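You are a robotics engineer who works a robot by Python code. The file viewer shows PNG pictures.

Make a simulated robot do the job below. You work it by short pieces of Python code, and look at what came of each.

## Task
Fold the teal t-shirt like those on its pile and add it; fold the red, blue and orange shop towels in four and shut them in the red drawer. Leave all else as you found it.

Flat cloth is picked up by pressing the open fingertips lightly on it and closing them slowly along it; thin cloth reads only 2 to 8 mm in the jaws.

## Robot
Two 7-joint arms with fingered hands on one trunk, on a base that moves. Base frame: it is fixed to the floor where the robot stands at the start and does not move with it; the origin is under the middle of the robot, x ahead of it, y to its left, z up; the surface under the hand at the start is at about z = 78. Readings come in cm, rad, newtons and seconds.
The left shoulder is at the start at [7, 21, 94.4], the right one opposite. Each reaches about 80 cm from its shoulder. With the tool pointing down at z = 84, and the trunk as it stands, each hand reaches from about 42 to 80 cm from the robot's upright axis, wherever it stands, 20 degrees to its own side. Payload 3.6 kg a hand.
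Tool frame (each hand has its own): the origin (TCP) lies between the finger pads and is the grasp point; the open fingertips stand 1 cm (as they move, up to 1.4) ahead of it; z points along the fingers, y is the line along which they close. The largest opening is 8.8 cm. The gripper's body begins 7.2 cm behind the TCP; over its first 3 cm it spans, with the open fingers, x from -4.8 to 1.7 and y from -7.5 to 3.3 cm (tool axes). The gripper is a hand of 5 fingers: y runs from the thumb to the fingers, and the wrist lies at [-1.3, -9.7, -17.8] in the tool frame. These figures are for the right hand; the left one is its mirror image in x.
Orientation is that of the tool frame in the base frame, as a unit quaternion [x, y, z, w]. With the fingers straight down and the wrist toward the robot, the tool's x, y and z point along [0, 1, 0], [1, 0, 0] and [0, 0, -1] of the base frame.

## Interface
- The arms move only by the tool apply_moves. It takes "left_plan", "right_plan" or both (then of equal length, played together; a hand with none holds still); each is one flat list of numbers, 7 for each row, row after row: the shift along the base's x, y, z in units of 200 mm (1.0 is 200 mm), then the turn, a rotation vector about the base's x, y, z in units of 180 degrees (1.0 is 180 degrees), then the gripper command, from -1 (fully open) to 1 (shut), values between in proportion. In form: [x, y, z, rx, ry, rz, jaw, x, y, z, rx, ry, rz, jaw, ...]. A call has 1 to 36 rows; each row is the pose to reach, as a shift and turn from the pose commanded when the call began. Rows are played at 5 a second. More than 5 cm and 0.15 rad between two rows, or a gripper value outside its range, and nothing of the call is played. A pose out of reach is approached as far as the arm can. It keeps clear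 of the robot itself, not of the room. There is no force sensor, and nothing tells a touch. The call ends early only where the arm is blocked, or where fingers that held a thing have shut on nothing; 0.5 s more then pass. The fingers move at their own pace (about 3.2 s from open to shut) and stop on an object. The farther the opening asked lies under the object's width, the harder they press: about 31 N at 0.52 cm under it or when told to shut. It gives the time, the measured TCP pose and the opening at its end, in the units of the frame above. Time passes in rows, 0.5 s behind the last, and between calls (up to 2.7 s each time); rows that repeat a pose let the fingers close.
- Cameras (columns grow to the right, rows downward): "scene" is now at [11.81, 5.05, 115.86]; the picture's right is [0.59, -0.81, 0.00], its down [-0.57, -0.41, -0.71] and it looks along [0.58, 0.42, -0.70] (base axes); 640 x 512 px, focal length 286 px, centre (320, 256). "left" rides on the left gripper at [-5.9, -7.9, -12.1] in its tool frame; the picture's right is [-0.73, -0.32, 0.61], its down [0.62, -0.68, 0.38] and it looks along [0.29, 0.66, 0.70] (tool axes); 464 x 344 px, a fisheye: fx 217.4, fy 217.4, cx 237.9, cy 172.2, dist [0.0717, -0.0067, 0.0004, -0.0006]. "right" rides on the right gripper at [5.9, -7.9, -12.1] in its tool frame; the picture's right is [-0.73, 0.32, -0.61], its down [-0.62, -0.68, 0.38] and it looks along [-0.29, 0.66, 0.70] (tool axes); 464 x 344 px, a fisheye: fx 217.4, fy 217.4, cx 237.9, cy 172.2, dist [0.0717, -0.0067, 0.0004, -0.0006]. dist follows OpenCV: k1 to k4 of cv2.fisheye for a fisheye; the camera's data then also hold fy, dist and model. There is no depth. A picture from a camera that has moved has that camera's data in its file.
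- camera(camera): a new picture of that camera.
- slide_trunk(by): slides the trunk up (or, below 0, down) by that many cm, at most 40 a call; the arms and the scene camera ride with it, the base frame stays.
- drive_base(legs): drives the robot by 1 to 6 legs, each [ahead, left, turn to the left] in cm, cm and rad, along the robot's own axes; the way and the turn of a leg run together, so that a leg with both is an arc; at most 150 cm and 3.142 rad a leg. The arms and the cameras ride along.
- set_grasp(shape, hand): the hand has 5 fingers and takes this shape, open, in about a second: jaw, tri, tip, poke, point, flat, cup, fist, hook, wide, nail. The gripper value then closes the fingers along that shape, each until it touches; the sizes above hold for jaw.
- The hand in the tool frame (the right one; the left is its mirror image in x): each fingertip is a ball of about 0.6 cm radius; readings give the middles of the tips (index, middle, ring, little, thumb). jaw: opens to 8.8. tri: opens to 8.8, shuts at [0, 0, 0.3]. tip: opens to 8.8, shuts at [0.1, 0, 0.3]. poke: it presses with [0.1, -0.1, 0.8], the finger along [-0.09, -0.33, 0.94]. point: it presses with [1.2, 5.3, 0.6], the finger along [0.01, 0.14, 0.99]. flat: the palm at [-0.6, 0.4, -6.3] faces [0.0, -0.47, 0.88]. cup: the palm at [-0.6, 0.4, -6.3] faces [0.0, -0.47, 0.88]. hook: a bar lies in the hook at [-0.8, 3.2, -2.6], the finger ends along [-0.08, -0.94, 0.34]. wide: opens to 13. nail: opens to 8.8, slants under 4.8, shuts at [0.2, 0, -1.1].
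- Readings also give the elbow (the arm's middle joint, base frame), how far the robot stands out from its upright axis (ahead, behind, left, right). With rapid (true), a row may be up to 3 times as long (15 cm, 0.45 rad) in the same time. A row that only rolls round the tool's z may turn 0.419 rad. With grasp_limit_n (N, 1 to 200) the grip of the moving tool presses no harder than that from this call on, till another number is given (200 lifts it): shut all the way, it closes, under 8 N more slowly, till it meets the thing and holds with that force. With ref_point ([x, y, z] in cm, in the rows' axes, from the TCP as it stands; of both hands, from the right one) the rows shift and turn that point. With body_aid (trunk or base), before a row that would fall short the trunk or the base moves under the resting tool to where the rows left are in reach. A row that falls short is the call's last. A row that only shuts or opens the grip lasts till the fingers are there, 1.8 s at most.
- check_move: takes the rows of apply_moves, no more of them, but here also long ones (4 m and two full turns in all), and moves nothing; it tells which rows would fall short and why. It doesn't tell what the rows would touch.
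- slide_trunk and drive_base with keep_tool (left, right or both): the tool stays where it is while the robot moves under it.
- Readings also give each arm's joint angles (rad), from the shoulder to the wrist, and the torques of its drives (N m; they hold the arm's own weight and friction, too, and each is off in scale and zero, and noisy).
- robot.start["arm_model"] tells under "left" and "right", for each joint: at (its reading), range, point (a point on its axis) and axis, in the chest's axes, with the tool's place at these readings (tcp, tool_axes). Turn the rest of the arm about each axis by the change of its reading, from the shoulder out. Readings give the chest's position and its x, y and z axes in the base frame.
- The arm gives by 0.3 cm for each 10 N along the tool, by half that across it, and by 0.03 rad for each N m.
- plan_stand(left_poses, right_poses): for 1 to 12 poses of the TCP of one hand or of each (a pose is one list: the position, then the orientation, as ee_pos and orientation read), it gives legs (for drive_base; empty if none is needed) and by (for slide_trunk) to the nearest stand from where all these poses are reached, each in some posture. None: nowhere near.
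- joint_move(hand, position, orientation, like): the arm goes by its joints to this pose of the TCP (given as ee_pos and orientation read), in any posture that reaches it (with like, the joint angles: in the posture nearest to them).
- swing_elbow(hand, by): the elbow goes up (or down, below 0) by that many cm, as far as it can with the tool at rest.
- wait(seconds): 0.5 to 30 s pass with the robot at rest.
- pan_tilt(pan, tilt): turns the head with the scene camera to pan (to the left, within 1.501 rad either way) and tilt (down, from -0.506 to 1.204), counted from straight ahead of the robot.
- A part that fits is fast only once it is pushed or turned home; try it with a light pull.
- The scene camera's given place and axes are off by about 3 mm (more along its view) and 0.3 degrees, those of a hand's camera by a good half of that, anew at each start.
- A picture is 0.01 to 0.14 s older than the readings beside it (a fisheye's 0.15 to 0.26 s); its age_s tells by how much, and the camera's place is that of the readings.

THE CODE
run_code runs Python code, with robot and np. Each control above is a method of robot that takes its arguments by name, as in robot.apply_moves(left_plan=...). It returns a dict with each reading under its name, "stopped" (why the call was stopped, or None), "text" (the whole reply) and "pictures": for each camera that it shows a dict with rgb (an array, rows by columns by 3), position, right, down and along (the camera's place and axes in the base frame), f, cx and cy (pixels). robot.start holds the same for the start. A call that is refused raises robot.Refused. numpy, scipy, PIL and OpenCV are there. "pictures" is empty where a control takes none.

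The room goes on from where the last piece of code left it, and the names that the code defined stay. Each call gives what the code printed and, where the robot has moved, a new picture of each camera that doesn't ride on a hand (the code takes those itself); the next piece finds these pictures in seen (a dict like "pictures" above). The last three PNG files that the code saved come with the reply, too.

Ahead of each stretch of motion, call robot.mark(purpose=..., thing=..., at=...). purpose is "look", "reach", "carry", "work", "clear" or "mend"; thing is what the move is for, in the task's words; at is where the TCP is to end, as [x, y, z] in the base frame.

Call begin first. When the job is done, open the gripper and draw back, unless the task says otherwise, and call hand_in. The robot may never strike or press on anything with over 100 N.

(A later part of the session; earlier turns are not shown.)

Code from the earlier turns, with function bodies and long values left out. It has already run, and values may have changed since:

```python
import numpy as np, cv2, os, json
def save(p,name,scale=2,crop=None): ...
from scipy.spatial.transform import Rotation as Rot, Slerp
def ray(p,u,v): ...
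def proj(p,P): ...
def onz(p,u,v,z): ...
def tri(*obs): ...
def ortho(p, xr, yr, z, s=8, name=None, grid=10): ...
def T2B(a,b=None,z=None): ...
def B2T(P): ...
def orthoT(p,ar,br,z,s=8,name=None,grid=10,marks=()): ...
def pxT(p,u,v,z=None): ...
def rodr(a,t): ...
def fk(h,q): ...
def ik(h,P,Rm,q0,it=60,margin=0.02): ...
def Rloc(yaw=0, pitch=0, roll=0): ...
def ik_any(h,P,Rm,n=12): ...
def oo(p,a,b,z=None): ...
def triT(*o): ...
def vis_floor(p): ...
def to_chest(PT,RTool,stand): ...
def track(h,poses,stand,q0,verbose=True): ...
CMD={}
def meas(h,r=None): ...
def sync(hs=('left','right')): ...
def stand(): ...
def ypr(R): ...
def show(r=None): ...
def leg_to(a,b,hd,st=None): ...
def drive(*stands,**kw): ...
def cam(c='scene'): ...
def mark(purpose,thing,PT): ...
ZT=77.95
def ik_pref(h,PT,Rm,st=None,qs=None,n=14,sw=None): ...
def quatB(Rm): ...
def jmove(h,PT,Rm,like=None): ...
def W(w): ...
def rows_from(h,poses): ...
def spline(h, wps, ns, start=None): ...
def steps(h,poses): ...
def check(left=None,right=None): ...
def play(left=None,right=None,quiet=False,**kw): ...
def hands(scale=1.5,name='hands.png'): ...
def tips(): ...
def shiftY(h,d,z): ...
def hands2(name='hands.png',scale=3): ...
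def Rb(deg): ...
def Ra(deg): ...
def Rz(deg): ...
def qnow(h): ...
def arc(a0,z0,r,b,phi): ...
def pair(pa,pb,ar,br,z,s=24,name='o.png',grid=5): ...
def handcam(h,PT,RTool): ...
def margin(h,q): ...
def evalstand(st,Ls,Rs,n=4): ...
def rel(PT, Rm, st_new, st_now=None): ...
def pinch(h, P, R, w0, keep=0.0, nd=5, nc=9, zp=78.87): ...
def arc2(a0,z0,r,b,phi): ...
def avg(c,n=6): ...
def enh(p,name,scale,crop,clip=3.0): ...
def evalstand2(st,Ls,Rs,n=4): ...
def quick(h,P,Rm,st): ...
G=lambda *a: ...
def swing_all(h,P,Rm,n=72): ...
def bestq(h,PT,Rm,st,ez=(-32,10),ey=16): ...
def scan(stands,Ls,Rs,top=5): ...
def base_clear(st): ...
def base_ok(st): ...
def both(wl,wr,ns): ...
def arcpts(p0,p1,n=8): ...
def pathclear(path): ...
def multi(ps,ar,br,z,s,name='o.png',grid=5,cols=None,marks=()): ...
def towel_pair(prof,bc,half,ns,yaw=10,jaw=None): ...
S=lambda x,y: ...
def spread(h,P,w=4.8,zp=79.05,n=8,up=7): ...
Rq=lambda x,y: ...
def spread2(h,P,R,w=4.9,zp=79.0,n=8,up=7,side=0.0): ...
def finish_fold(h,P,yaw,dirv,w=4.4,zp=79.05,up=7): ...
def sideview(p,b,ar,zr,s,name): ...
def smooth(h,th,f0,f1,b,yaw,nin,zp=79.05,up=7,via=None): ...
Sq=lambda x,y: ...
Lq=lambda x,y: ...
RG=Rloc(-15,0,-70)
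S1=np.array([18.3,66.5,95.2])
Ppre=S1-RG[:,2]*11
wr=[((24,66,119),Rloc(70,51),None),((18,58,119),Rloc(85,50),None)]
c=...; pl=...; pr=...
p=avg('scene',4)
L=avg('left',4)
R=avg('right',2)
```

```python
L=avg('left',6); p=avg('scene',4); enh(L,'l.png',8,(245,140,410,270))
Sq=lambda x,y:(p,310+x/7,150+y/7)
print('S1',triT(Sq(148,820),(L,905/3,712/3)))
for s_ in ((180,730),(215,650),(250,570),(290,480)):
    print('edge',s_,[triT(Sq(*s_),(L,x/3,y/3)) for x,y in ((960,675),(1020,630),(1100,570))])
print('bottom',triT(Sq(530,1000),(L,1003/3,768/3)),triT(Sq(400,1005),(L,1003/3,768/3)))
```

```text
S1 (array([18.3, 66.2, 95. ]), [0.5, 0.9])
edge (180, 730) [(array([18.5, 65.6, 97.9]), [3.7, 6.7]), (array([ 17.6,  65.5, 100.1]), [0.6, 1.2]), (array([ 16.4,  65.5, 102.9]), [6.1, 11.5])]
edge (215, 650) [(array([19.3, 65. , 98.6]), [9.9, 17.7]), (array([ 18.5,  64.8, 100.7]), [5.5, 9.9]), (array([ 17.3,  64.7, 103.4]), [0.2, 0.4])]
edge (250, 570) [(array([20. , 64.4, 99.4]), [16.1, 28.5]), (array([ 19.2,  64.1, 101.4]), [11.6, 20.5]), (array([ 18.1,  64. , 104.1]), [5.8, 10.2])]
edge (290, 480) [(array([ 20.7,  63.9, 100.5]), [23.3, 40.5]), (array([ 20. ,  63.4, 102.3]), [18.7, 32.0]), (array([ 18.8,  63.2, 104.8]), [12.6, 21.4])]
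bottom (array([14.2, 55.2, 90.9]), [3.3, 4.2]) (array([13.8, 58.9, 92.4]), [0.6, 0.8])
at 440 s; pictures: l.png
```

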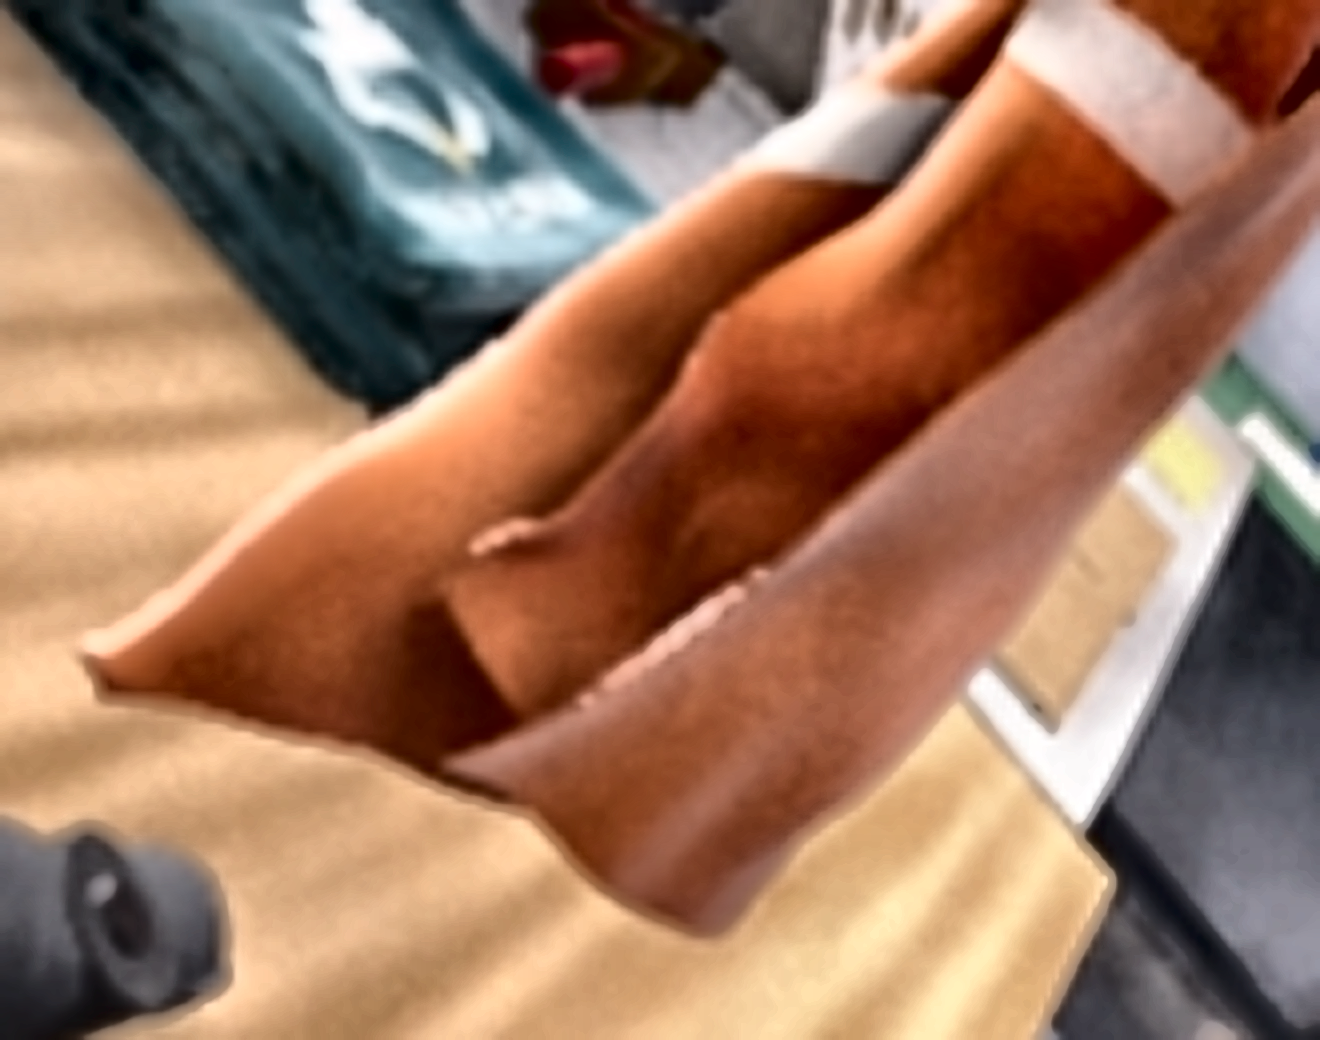

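```python
L0=L
RG=Rloc(-25,0,-78); PGr=np.array([17.1,64.7,96.3])
pl=spline('left',[(PGr-RG[:,2]*5,RG,W(4.2))],[5])
c=check(pl)
if 'every row is in reach' in c['text']:
    mark('reach','orange towel',PGr); play(pl)
    L=avg('left',6); p=avg('scene',3); enh(L,'l.png',6,(210,110,430,290)); enh(p,'s.png',7,(270,200,400,310))
```

```text
every row is in reach
left fingertips at the last pose, as now bent (base frame): [[59.3, 88.3, 97.8], [59.4, 88.7, 96.4], [59.5, 89.2, 95.1], [60.1, 90.4, 94.1], [52.8, 89.9, 97.3]]
t 442.5 stopped None stand [-32.2  67.8   0.4 119.9]
  left [19.17 69.13 97.37] [-24.8   0.1 -77.9] w 4.18 q [ 0.48  0.39 -0.47  1.55  1.75 -1.    0.28] elb [ -9. 100.  95.]
  right [ 18.01  57.93 118.96] [85.1 50.   0. ] w 0.8 q [ 1.97  1.03 -2.    1.75  0.22  0.81  1.46] elb [ -7.  22. 126.]
at 443 s; pictures: scene, l.png, s.png
```

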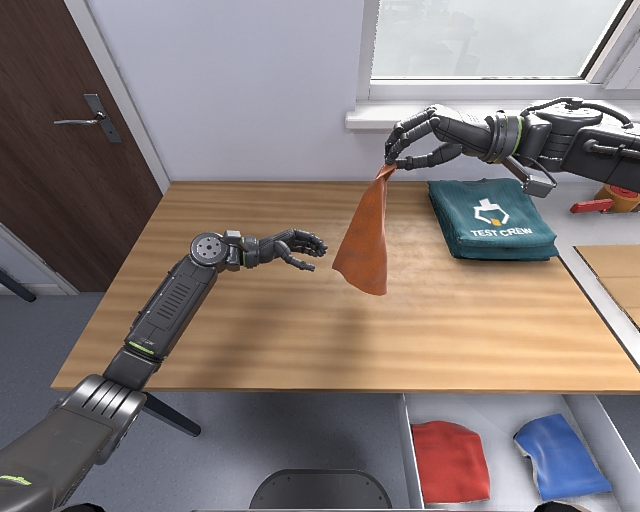

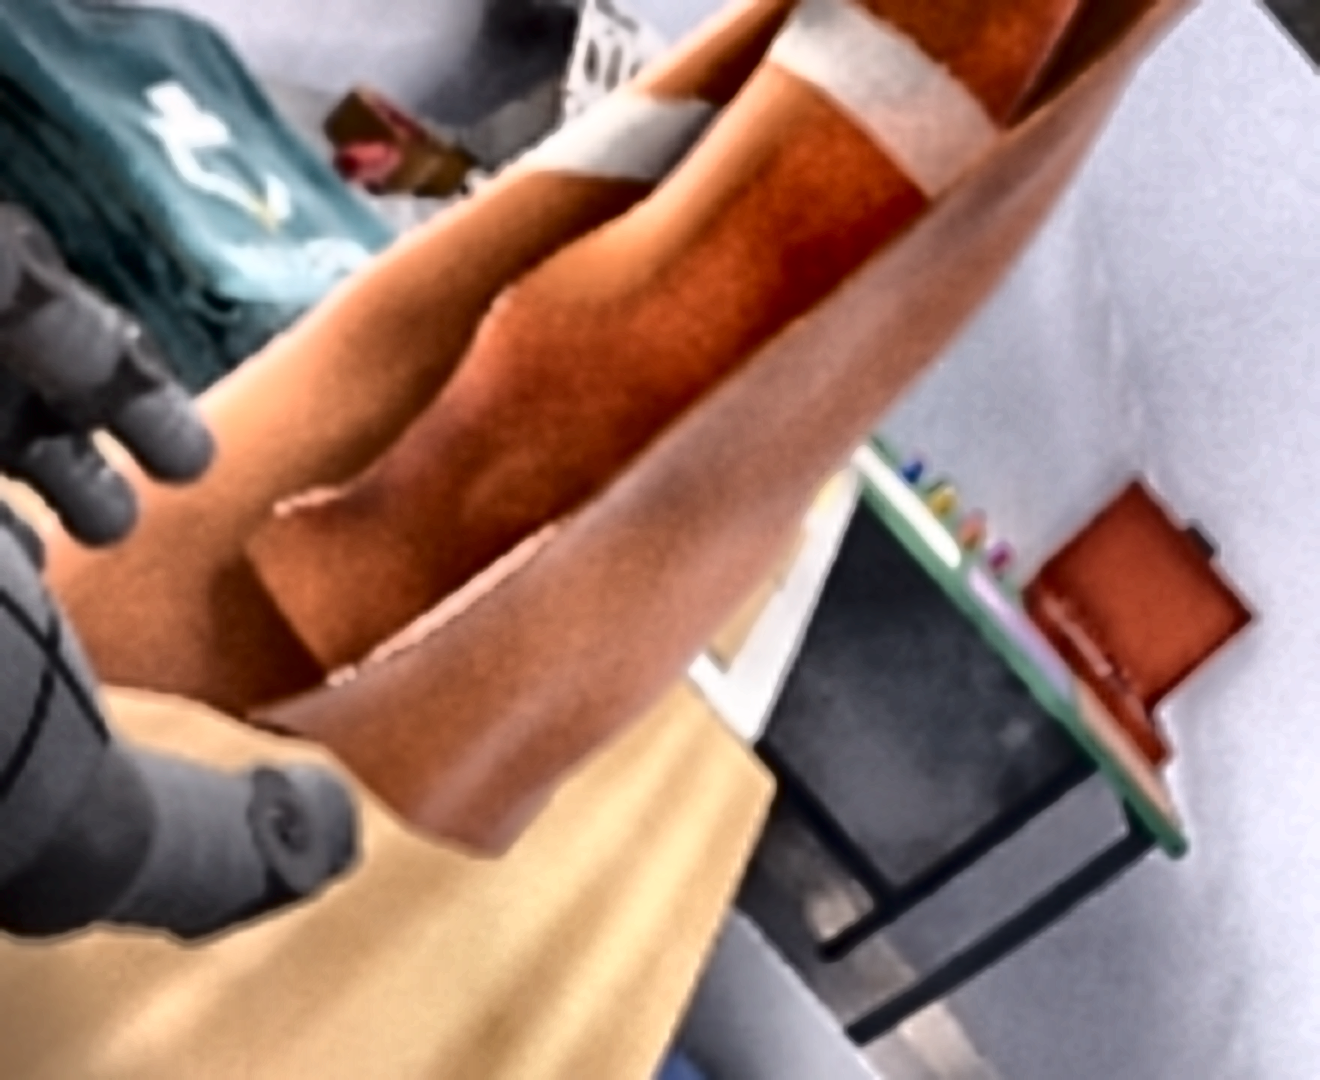

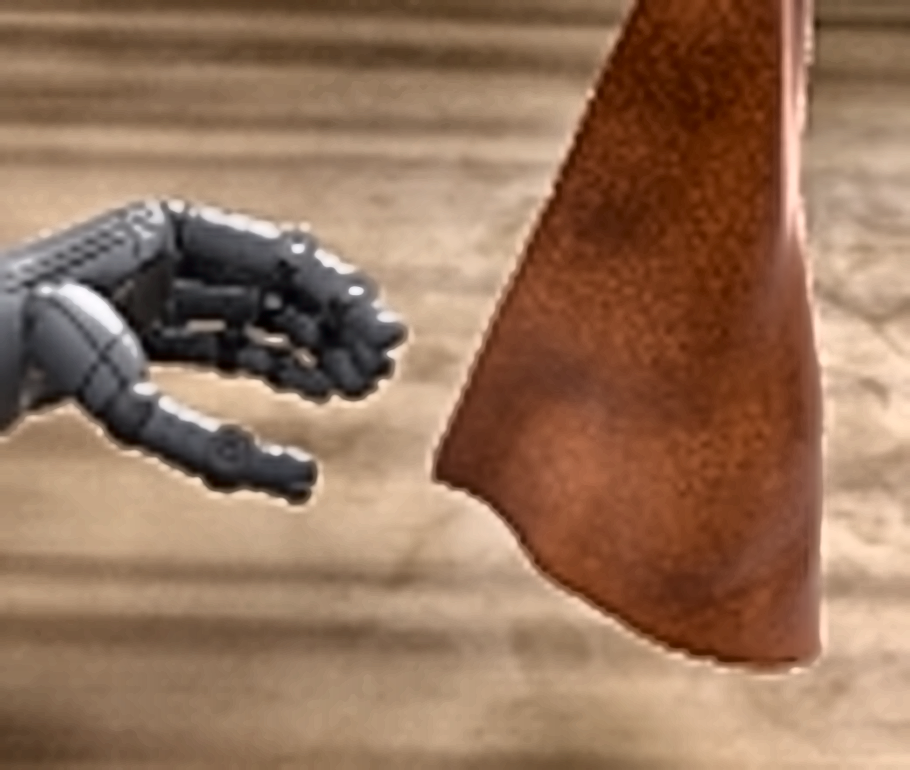

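```python
A0=lambda x,y:(L0,245+x/8,140+y/8); A1=lambda x,y:(L,210+x/6,110+y/6)
print('S1',triT(A1(250,717),(p,270+433/7,200+478/7)))
for nm,a_,b_ in (('kink',(475,548),(278,510)),('bump',(722,317),(497,297)),('stripe',(1008,58),(770,58)),('corner',(442,585),(247,545))): print(nm,triT(A0(*a_),A1(*b_)))
print(B2T(L0['position']),B2T(L['position']))
```

```text
S1 (array([18.3, 66. , 94.8]), [0.5, 0.2])
kink (array([21.8, 59.6, 94. ]), [0.5, 0.7])
bump (array([ 21.5,  59.7, 100.2]), [0.0, 0.1])
stripe (array([ 20.7,  60.4, 106.4]), [0.1, 0.1])
corner (array([22.3, 57. , 91.5]), [0.3, 0.4])
[ 15.73139739  87.42330545 108.74      ] [ 16.35013887  82.04433167 105.67      ]
at 443 s; pictures: none, as the robot has not moved
```

```python
PGr=np.array([17.1,64.6,96.2])
pl=spline('left',[(PGr,RG,W(4.0)),(None,None,W(1.3)),(None,None,1),(None,None,1)],[4,4,3,1])
c=check(pl)
if 'every row is in reach' in c['text']:
    mark('reach','orange towel',PGr); play(pl,grasp_limit_n=12); tips()
    L=avg('left',2); save(L,'l.png',2)
st=stand()
for a in (8,11,14,17): print('hang',a,[bestq('left',(a,80,107),Rloc(-10,pt),st)[0] for pt in (35,50)],[bestq('right',(a,56,107),Rloc(40,pt),st)[0] for pt in (35,50)])
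for a in (30,33,36,39): print('peel',a,[bestq('left',(a,80,85),Rloc(-10,pt),st)[0] for pt in (20,40)],[bestq('right',(a,56,85),Rloc(40,pt),st)[0] for pt in (0,20)])
for a in (12,16,20): print('end',a,[bestq('left',(a,80,80),Rloc(-10,pt),st)[0] for pt in (20,40)],[bestq('right',(a,56,80),Rloc(40,pt),st)[0] for pt in (0,-15,-30)])
```

```text
every row is in reach
left fingertips at the last pose, as now bent (base frame): [[57.7, 83.5, 96.6], [57.8, 83.9, 95.3], [58.0, 84.5, 94.0], [58.4, 85.7, 93.0], [52.4, 84.9, 96.2]]
t 448.3 stopped None stand [-32.2  67.8   0.4 119.9]
  left [17.07 64.54 96.22] [-24.8   0.1 -77.9] w 0.36 q [ 0.43  0.33 -0.54  1.61  1.65 -0.91  0.33] elb [-10.  98.  94.]
  right [ 18.02  57.92 118.96] [85.1 50.   0. ] w 0.8 q [ 1.97  1.03 -2.    1.75  0.22  0.81  1.46] elb [ -7.  22. 126.]
   left [[-0.58, 0.74, 0.35], [0.85, 0.61, 0.2], [2.31, 0.33, -0.05], [3.49, 0.47, -1.01], [0.02, -0.33, 0.11]] [10.29, 0.84, 2.77, 4.44, 0.62, 0.33, 0.04]
   right [[0.33, 0.93, 0.22], [-0.89, 0.98, 0.29], [-2.34, 0.56, 0.08], [-3.62, 0.75, -1.02], [-0.05, -0.3, 0.01]] [10.83, -2.85, 5.13, -1.11, 0.5, -0.09, -0.09]
hang 8 [-0.26, -0.24] [-0.12, -0.1]
hang 11 [-0.16, -0.15] [-0.02, -0.01]
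hang 14 [-0.05, -0.06] [0.09, 0.1]
hang 17 [0.05, 0.04] [0.2, 0.2]
peel 30 [0.67, 0.87] [0.8, 1.1]
peel 33 [0.74, 0.89] [0.77, 0.94]
peel 36 [0.83, 0.9] [0.51, 0.74]
peel 39 [0.77, 0.81] [-1, 0.48]
end 12 [0.43, 0.55] [0.54, 0.58, 0.47]
end 16 [0.55, 0.64] [0.68, 0.61, 0.47]
end 20 [0.59, 0.75] [0.81, 0.64, 0.48]
at 449 s; pictures: scene, l.png
```

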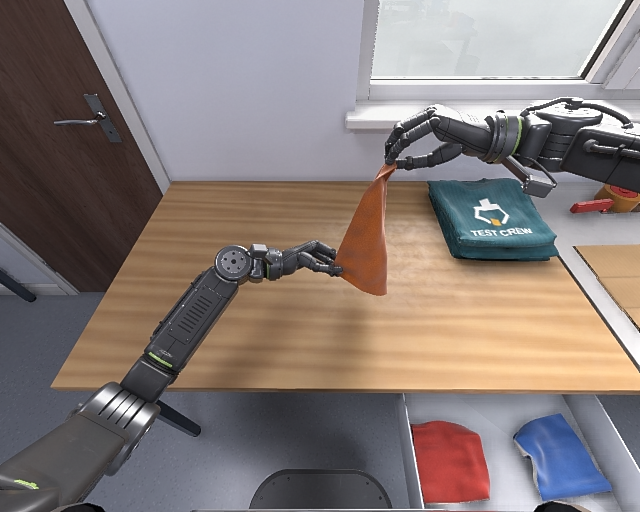

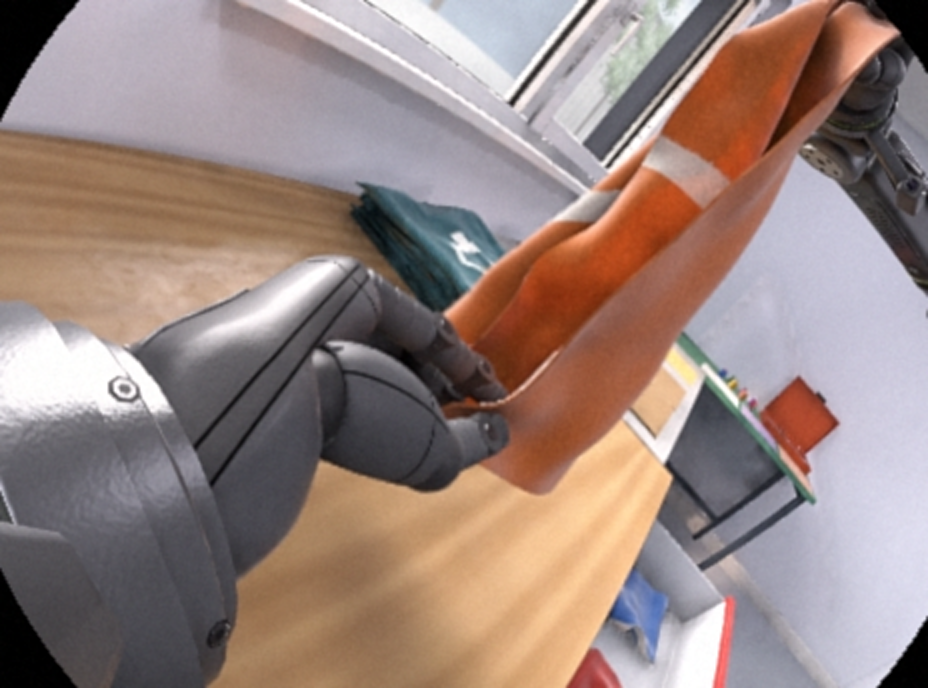

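```python
n=16; pl=[]; pr=[]
Pl0,Rl0,_=CMD['left']; Pr0,Rr0,_=CMD['right']
Sl=Slerp([0,1],Rot.from_matrix([Rl0,Rloc(-10,35)])); Sr=Slerp([0,1],Rot.from_matrix([Rr0,Rloc(45,35)]))
d0=Pl0-Pr0; r0=np.linalg.norm(d0); ph0=np.arctan2(d0[1],-d0[2])
for i in range(1,n+1):
    t=i/n; s=t*t*(3-2*t)*0.6+0.4*t; ph=ph0+(np.pi/2-ph0)*s
    Pr=Pr0+np.array([2.5*s,-2.5*s,-11*max(0,(s-0.4)/0.6)**1.3])
    rr=r0-0.8*np.sin(np.pi*s)+0.3*s
    pl.append((Pr+[d0[0]*(1-s),rr*np.sin(ph),-rr*np.cos(ph)],Sl(s).as_matrix(),1)); pr.append((Pr,Sr(s).as_matrix(),1))
print(r0,pl[-1][0],pr[-1][0],steps('left',pl),steps('right',pr))
c=check(pl,pr)
if 'every row is in reach' in c['text']:
    mark('work','orange towel',pl[-1][0]); play(pl,pr); tips()
    p=avg('scene',3); enh(p,'s.png',5,(200,130,460,330)); hands()
```

```text
23.753105060181074 [ 20.5         79.55310506 108.        ] [ 20.5  55.5 108. ] (np.float64(2.151018404898064), 0.12647197410637315) (np.float64(1.485661980095642), 0.06020923334038807)
every row is in reach
left fingertips at the last pose, as now bent (base frame): [[56.0, 99.4, 108.2], [55.8, 100.9, 108.2], [55.2, 102.2, 108.1], [54.8, 103.4, 109.1], [55.1, 99.9, 107.8]]
right fingertips at the last pose, as now bent (base frame): [[60.6, 77.5, 108.3], [61.8, 76.8, 108.4], [62.7, 75.7, 108.3], [63.5, 74.6, 109.2], [60.4, 76.3, 107.9]]
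t 453.0 stopped None stand [-32.2  67.8   0.4 120. ]
  left [ 20.51  79.51 108.08] [-10.2  35.2   0.1] w 0.35 q [ 0.68  0.66 -0.7   2.37  0.16 -1.38  0.85] elb [ -7. 107. 102.]
  right [ 20.43  55.48 107.95] [45.  34.9  0. ] w 0.72 q [ 2.11  1.11 -2.31  2.17  0.   -0.17  1.69] elb [-10.  21. 126.]
   left [[-0.55, 0.77, 0.41], [0.85, 0.61, 0.2], [2.31, 0.21, 0.01], [3.49, 0.47, -1.01], [0.05, -0.18, -0.03]] [9.66, 2.79, 4.06, 2.0, -0.48, 0.58, 0.08]
   right [[0.48, 0.95, 0.26], [-0.91, 0.96, 0.32], [-2.32, 0.47, 0.05], [-3.62, 0.59, -1.01], [-0.05, -0.3, 0.01]] [9.8, -3.11, 4.29, -0.99, -0.14, -0.27, -0.18]
at 455 s; pictures: scene, s.png, hands.png
```

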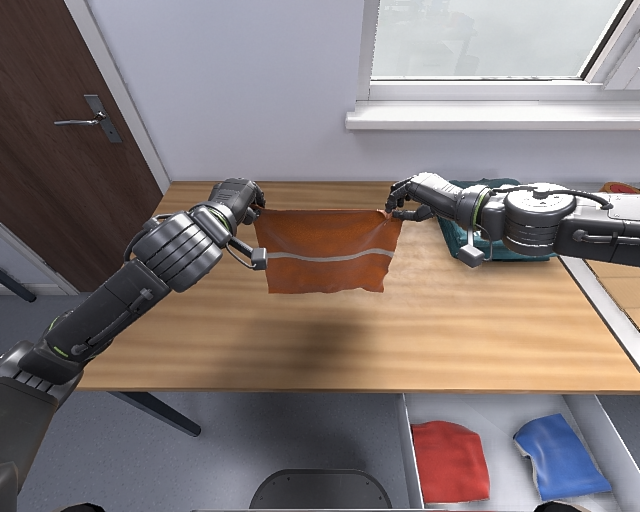

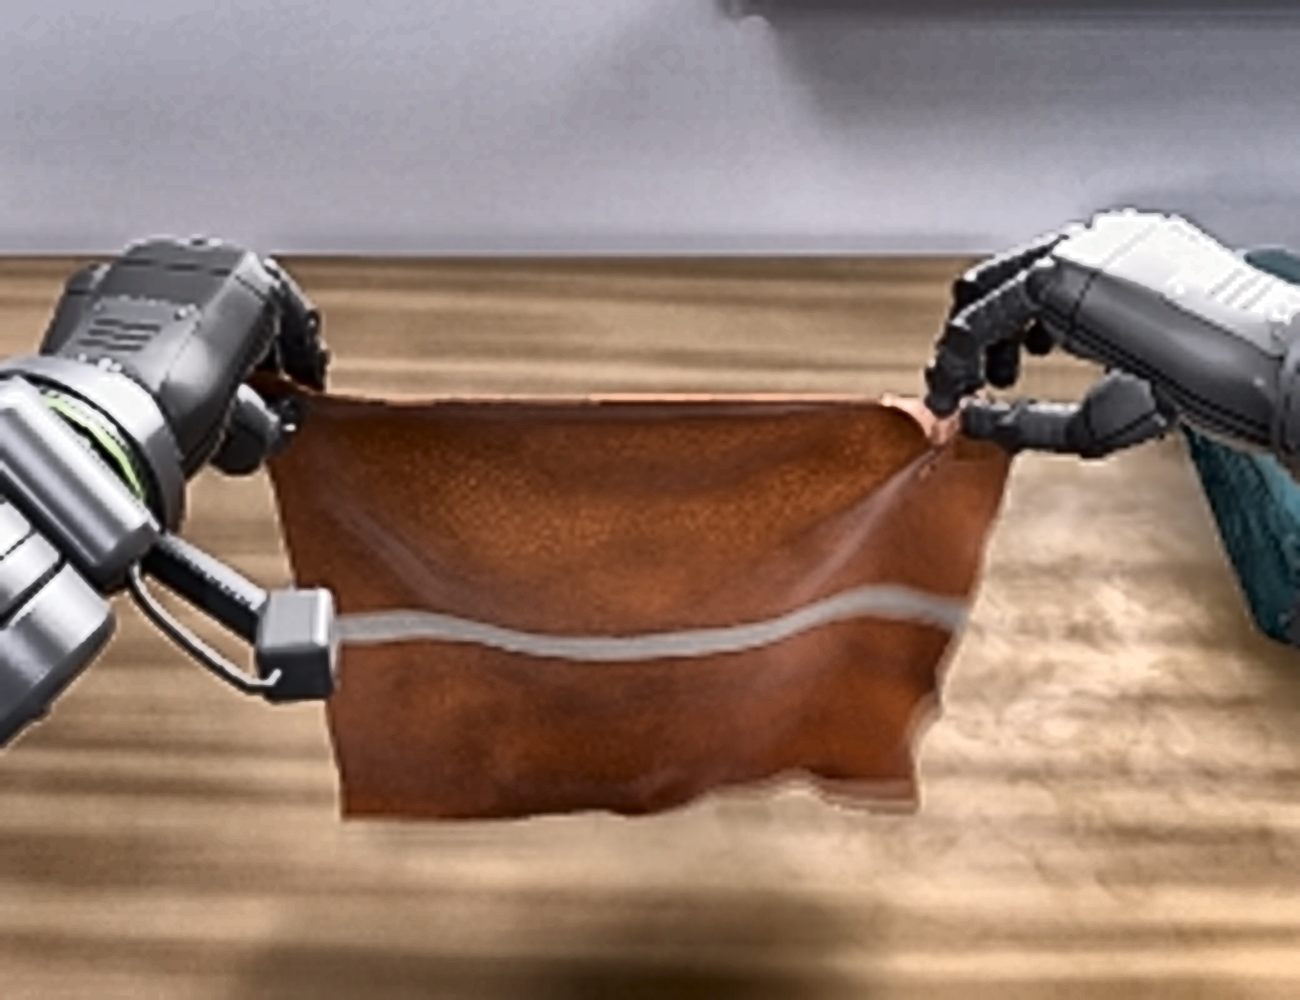

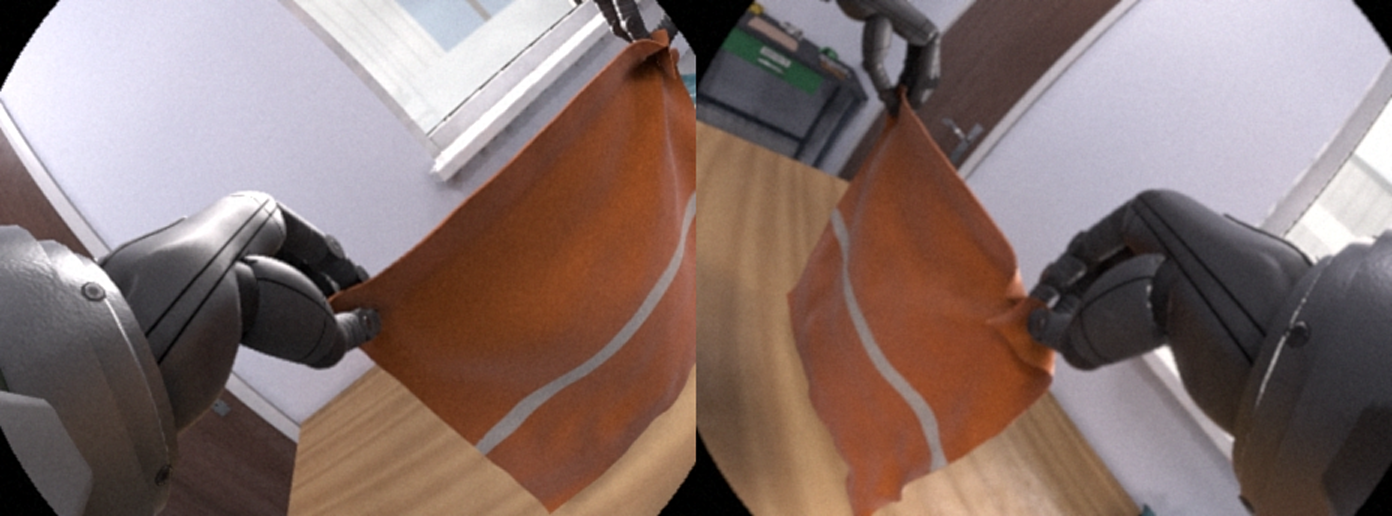

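```python
L=cam('left'); print('bottom left',triT((p,200+342/5,130+820/5),(L,551/1.5,512/1.5)))
prof=[(19.5,106.3,35,35),(23,103.3,35,33),(30,99.5,35,30),(36,94.5,35,28),(39.5,89.5,35,26),(39.5,86.5,35,24)]
pl,pr=both([((a,79.5,z),Rloc(-10,p1),None) for a,z,p1,p2 in prof],[((a,55.5,z),Rloc(42,p2),None) for a,z,p1,p2 in prof],[2,3,4,4,4,3])
c=check(pl,pr)
if 'every row is in reach' in c['text']:
    mark('work','orange towel',pr[-1][0]); play(pl,pr); tips()
    p=avg('scene',4); L=avg('left',3); R=avg('right',3)
    multi([p,L,R],(14,48),(46,88),ZT+0.2,14,'m.png',cols=2); hands()
```

```text
bottom left (array([22.2, 81.7, 79.2]), [0.3, 0.6])
every row is in reach
left fingertips at the last pose, as now bent (base frame): [[74.6, 103.5, 86.7], [74.3, 105.0, 86.7], [73.8, 106.4, 86.6], [73.3, 107.5, 87.6], [73.6, 104.1, 86.4]]
right fingertips at the last pose, as now bent (base frame): [[79.2, 81.7, 86.6], [80.4, 81.0, 86.6], [81.2, 79.7, 86.7], [82.0, 78.7, 87.6], [78.9, 80.5, 86.4]]
t 459.6 stopped None stand [-32.2  67.8   0.4 119.9]
  left [39.48 79.47 86.47] [-10.2  35.   -0. ] w 0.35 q [ 0.68  0.32 -0.78  1.2  -0.17 -0.46  0.89] elb [-5. 97. 98.]
  right [39.48 55.5  86.42] [41.7 23.8  0.1] w 0.72 q [ 1.32  0.48 -1.88  0.88 -0.1   0.27  1.62] elb [  3.  36. 112.]
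   left [[-0.55, 0.77, 0.41], [0.85, 0.61, 0.2], [2.31, 0.21, 0.01], [3.49, 0.47, -1.01], [0.05, -0.18, -0.03]] [13.66, 0.66, 3.02, 4.08, -0.18, 0.4, 0.04]
   right [[0.48, 0.95, 0.26], [-0.91, 0.96, 0.32], [-2.32, 0.47, 0.05], [-3.62, 0.59, -1.01], [-0.05, -0.3, 0.01]] [15.3, 0.32, 3.47, -1.07, 0.11, -0.18, -0.13]
at 460 s; pictures: scene, m.png, hands.png
```

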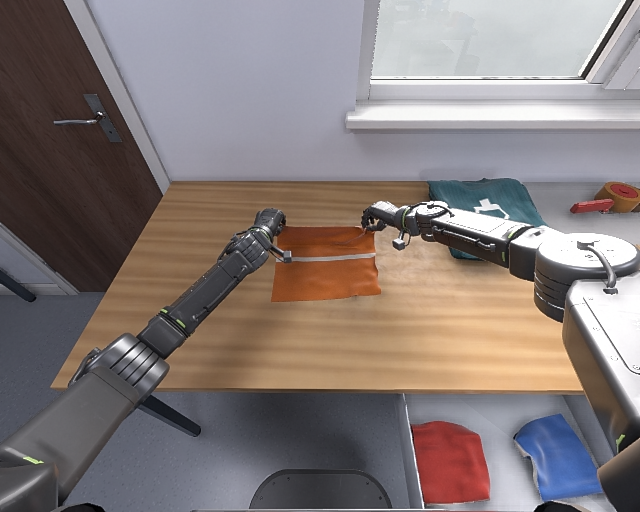

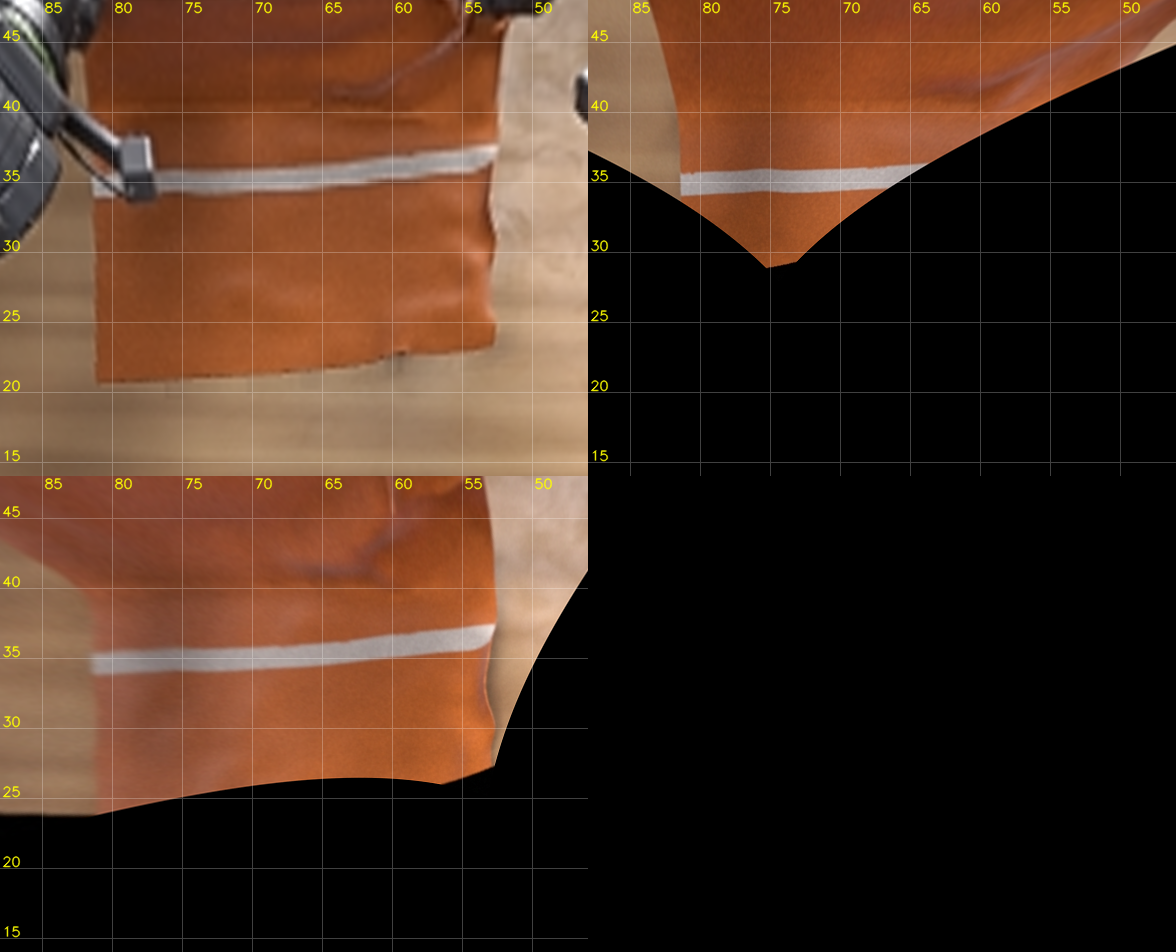

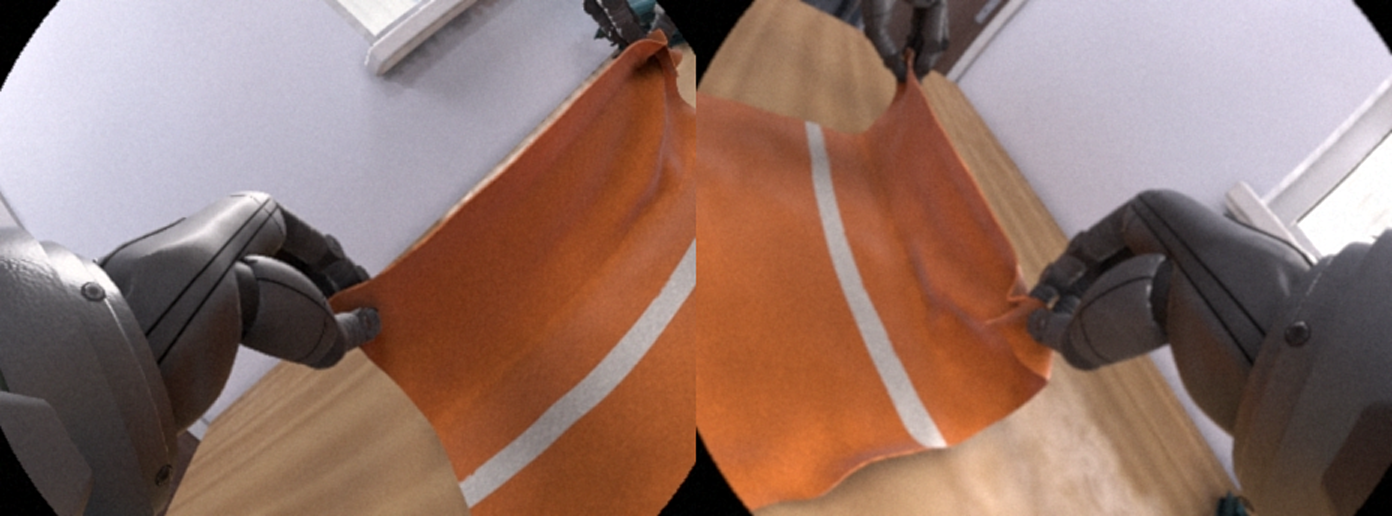

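```python
wl=[((33,79.3,85),Rloc(-10,36),None),((27,79.1,83.6),Rloc(-10,37),None),((22.9,78.8,81.8),Rloc(-10,38),None),((21.9,79.6,80.1),Rloc(-10,38),None)]
wr=[((34.5,55.3,85),Rloc(44,8),None),((29.3,55.1,83.6),Rloc(46,-12),None),((25.3,54.7,81.8),Rloc(48,-28),None),((26.6,55.9,79.9),Rloc(48,-28),None)]
pl,pr=both(wl,wr,[4,4,3,4])
c=check(pl,pr)
if 'every row is in reach' in c['text']:
    mark('work','orange towel',pr[-1][0]); play(pl,pr); tips()
    p=avg('scene',4); L=avg('left',3); R=avg('right',3)
    multi([p,L,R],(16,42),(46,88),ZT+0.5,15,'m.png',cols=2); hands2()
```

```text
every row is in reach
left fingertips at the last pose, as now bent (base frame): [[57.4, 99.7, 80.3], [57.1, 101.2, 80.3], [56.6, 102.6, 80.3], [56.1, 103.8, 81.2], [56.4, 100.3, 80.0]]
right fingertips at the last pose, as now bent (base frame): [[66.2, 79.0, 79.2], [67.5, 78.4, 79.1], [68.6, 77.5, 79.6], [70.0, 77.3, 80.5], [66.3, 78.1, 80.0]]
t 463.2 stopped None stand [-32.2  67.8   0.4 120. ]
  left [21.88 79.66 80.06] [-10.2  38.    0.3] w 0.35 q [ 0.06  0.41 -0.61  1.74 -0.67 -0.5   1.09] elb [-21. 100.  91.]
  right [26.61 55.94 79.88] [ 47.9 -27.9   0.1] w 0.43 q [ 1.54  0.2  -2.39  0.96 -0.99  0.75  2.87] elb [  6.  43. 117.]
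   left [[-0.55, 0.77, 0.41], [0.85, 0.61, 0.2], [2.31, 0.21, 0.01], [3.49, 0.47, -1.01], [0.05, -0.18, -0.03]] [5.95, 2.16, 2.78, 4.4, -0.41, 0.12, 0.03]
   right [[0.52, 0.93, 0.35], [-0.91, 0.9, 0.34], [-2.34, 0.35, 0.04], [-3.61, 0.44, -0.99], [-0.01, -0.19, 0.11]] [15.6, 0.35, 1.14, -2.52, -0.4, -0.28, -0.17]
at 463 s; pictures: scene, m.png, hands.png
```

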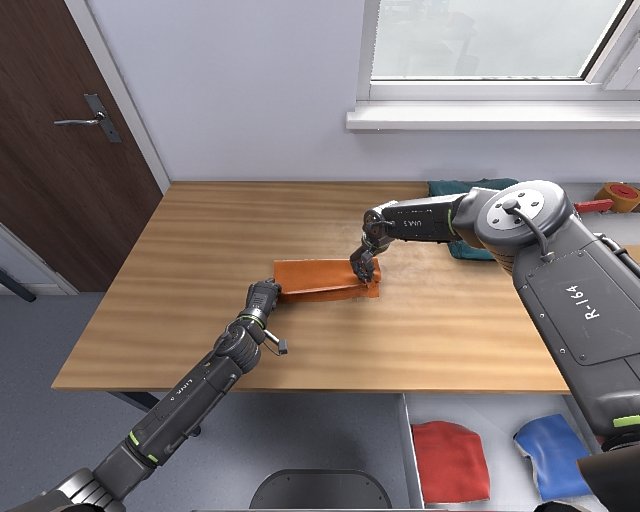

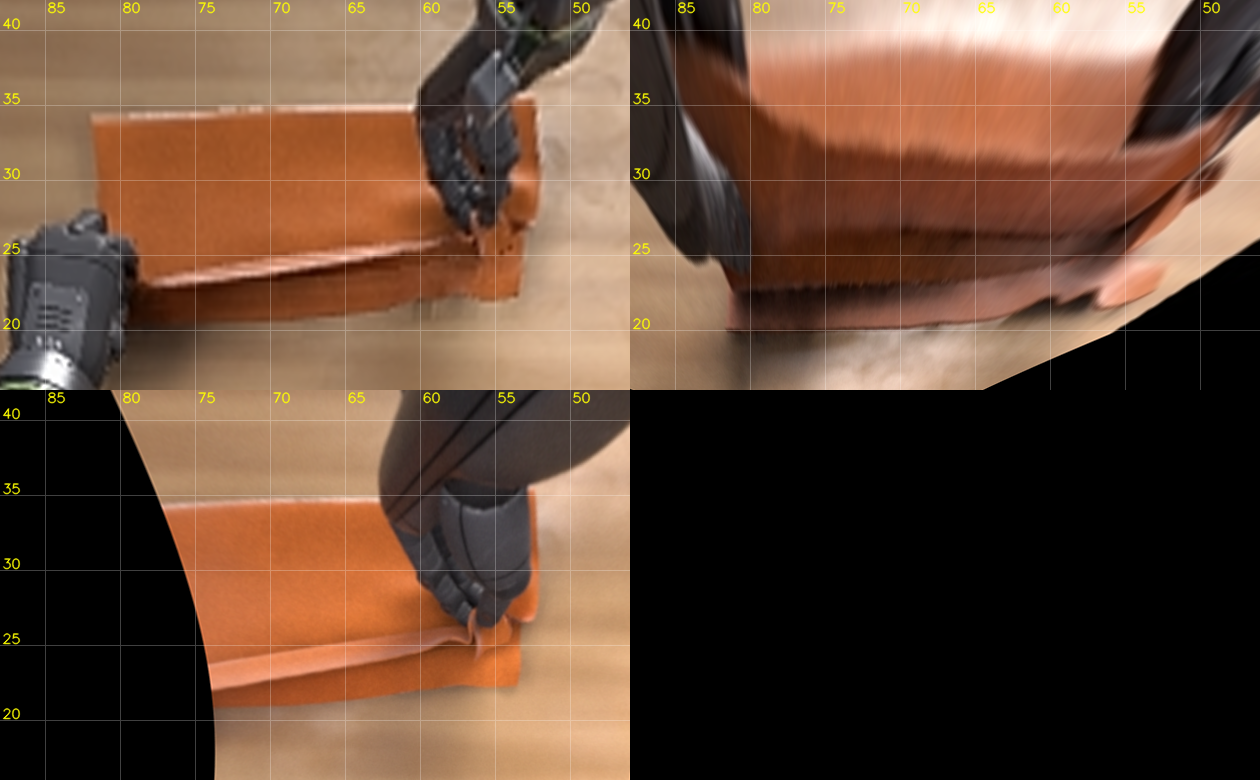

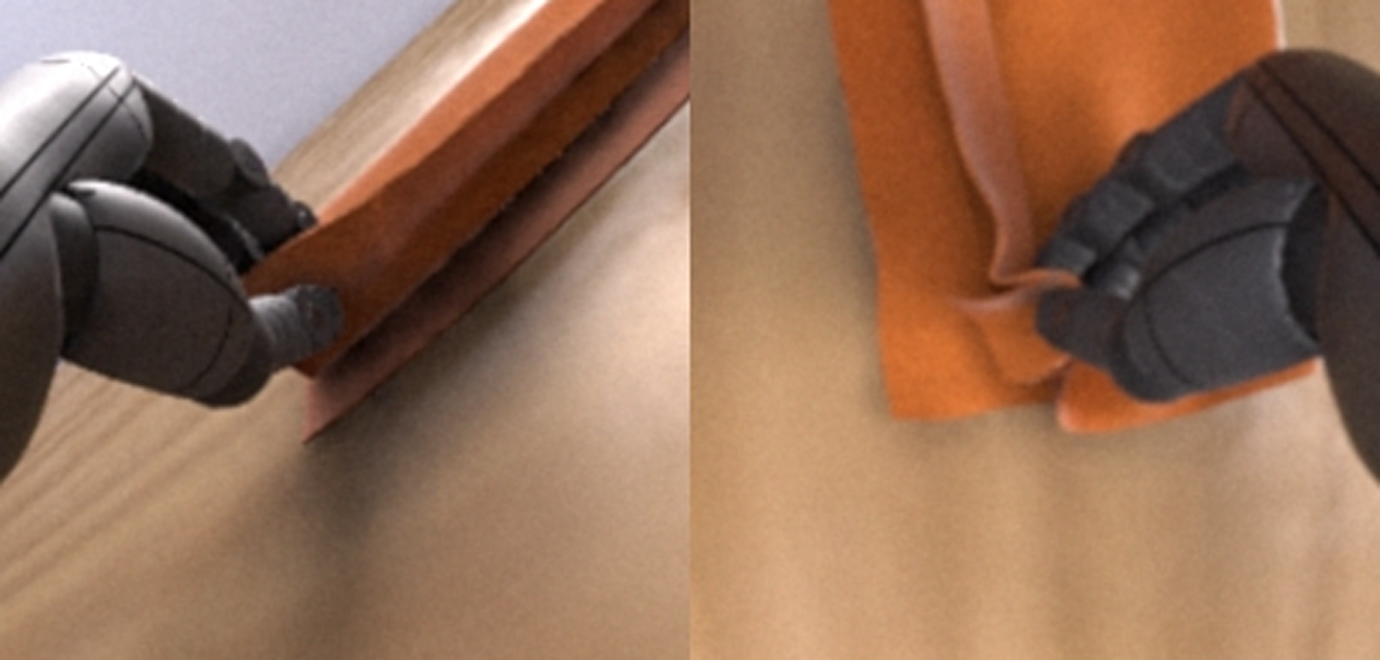

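```python
u=np.array([0.86,0.5,0]); P=np.array([26.2,55.7,79.05])
wr=[(P+[0.1,0,0.4],Rloc(40,-12),None),(P,Rloc(32,0),None),(P-u*0.3,None,W(1.3)),(P-u*1.7+[0,0,0.05],None,W(4.0)),(None,None,None),(P-u*1.7+[0,0,7.5],None,None)]
wl=[((21.5,79.6,79.8),Rloc(-10,40),None),((21.2,79.6,79.8),None,None),(None,None,W(1.3)),((18.0,79.9,79.9),Rloc(-10,30),W(2.6)),((17,80,80.6),None,None),((15,84,88),Rloc(-12,20),W(4))]
pl,pr=both(wl,wr,[3,2,2,7,1,4])
c=check(pl,pr)
if 'every row is in reach' in c['text']:
    mark('clear','orange towel',pr[-1][0]); play(pl,pr)
    p=avg('scene',4); L=avg('left',3); R=avg('right',3)
    multi([p,L,R],(14,40),(46,88),ZT+0.5,15,'m.png',cols=2); hands()
```

```text
every row is in reach
left fingertips at the last pose, as now bent (base frame): [[49.7, 102.5, 87.9], [49.5, 104.0, 88.0], [49.0, 105.4, 88.1], [48.8, 106.6, 89.1], [48.7, 103.1, 88.0]]
right fingertips at the last pose, as now bent (base frame): [[65.0, 77.8, 86.2], [66.0, 76.8, 86.2], [66.7, 75.4, 86.5], [67.7, 74.6, 87.5], [64.6, 76.6, 86.4]]
t 469.1 stopped None stand [-32.2  67.8   0.4 119.9]
  left [15.03 84.05 87.99] [-12.   19.9   0.2] w 3.97 q [ 0.16  0.8  -0.65  2.25  0.05 -1.02  0.83] elb [-19. 110.  98.]
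  right [24.69 54.9  86.52] [31.9 -0.1 -0. ] w 3.89 q [ 0.46  0.32 -0.36  1.68 -2.58  1.35  3.02] elb [-9. 39. 95.]
at 469 s; pictures: scene, m.png, hands.png
```

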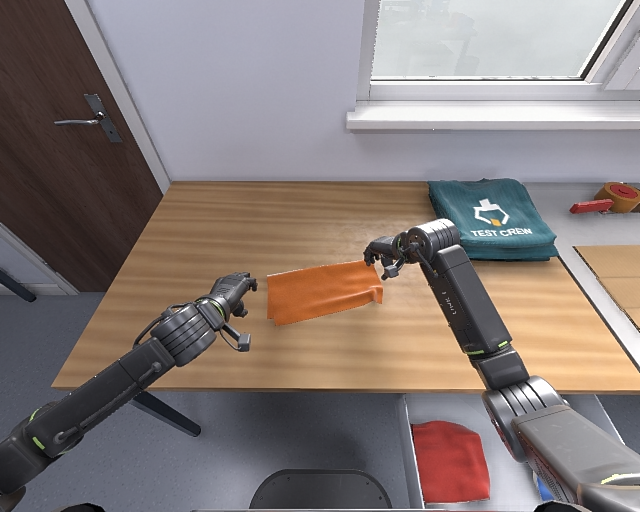

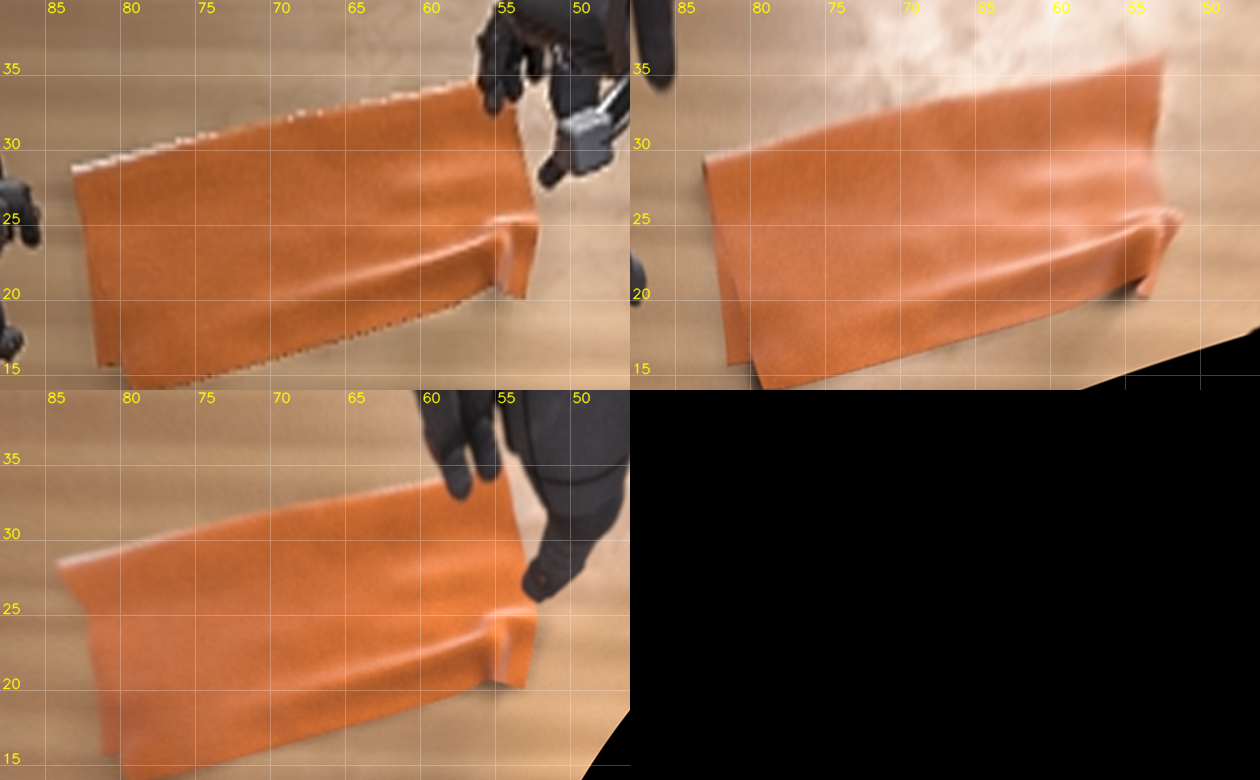

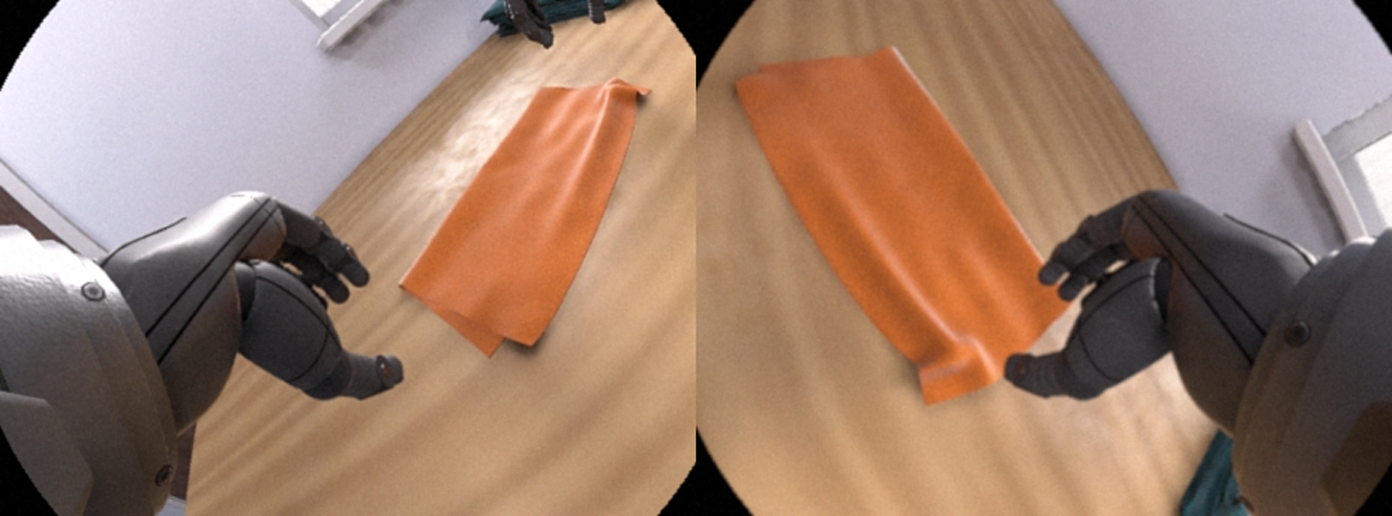

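```python
st=stand()
for yw in (90,96): print(yw,bestq('right',(24.7,67.3,78.9),Rloc(yw,0),st)[:2])
lay=[((-10.5,57.5,88),Rloc(90,25)),((-10.5,46,78),Rloc(90,42)),((-10.5,34.3,70),Rloc(90,33))]
hl=[((-26.3,28.3,67.3),Rloc(0,42)),((-2.2,28.3,67.3),Rloc(0,42))]
print('lay only'); scan(G([-42,-46,-50,-54],[30,40,50,60],[-10,0,8],[120]),[],lay,top=6)
print('lay + shut with right'); scan(G([-46,-50,-54,-58],[30,35,40,45,50],[-10,-5,0,8],[120]),[],lay+hl,top=6)
print('lay + shut with left'); scan(G([-46,-50,-54,-58],[20,25,30,35],[-10,0,8],[120]),hl,lay,top=6);
```

```text
90 (0.51, array([ 1.25244561,  0.19544934, -1.84672448,  0.81218743,  2.27066337,
       -0.81162128, -1.32068066]))
96 (0.4, array([ 1.2706268 ,  0.13442402, -1.92355149,  0.6996865 ,  2.41510927,
       -0.89796812, -1.49310813]))
lay only
   (0.62, (-42, 40, 0, 120), [0.62, 0.77, 0.64])
   (0.62, (-46, 40, 8, 120), [0.62, 0.74, 0.62])
   (0.59, (-46, 40, 0, 120), [0.7, 0.71, 0.59])
   (0.56, (-50, 40, 8, 120), [0.75, 0.68, 0.56])
   (0.54, (-42, 30, 8, 120), [0.54, 0.82, 0.84])
   (0.54, (-46, 30, 8, 120), [0.54, 0.78, 0.78])
lay + shut with right
   (0.53, (-54, 35, 8, 120), [0.67, 0.67, 0.57, 0.53, 0.61])
   (0.52, (-50, 35, 0, 120), [0.52, 0.7, 0.59, 0.53, 0.56])
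   (0.51, (-50, 40, 0, 120), [0.67, 0.64, 0.52, 0.51, 0.66])
   (0.5, (-46, 40, -10, 120), [0.5, 0.68, 0.55, 0.52, 0.63])
   (0.49, (-46, 40, -5, 120), [0.6, 0.7, 0.57, 0.49, 0.62])
   (0.49, (-50, 40, -5, 120), [0.57, 0.62, 0.49, 0.56, 0.67])
lay + shut with left
   (0.41, (-46, 30, 8, 120), [0.54, 0.78, 0.78, 0.44, 0.41])
   (0.38, (-46, 25, 8, 120), [0.38, 0.67, 0.83, 0.5, 0.44])
   (0.36, (-50, 25, 8, 120), [0.36, 0.61, 0.76, 0.54, 0.5])
   (0.36, (-50, 30, 8, 120), [0.53, 0.73, 0.71, 0.46, 0.36])
   (0.35, (-50, 30, 0, 120), [0.35, 0.61, 0.65, 0.41, 0.44])
   (0.31, (-46, 30, 0, 120), [0.38, 0.67, 0.73, 0.38, 0.31])
at 469 s; pictures: none, as the robot has not moved
```

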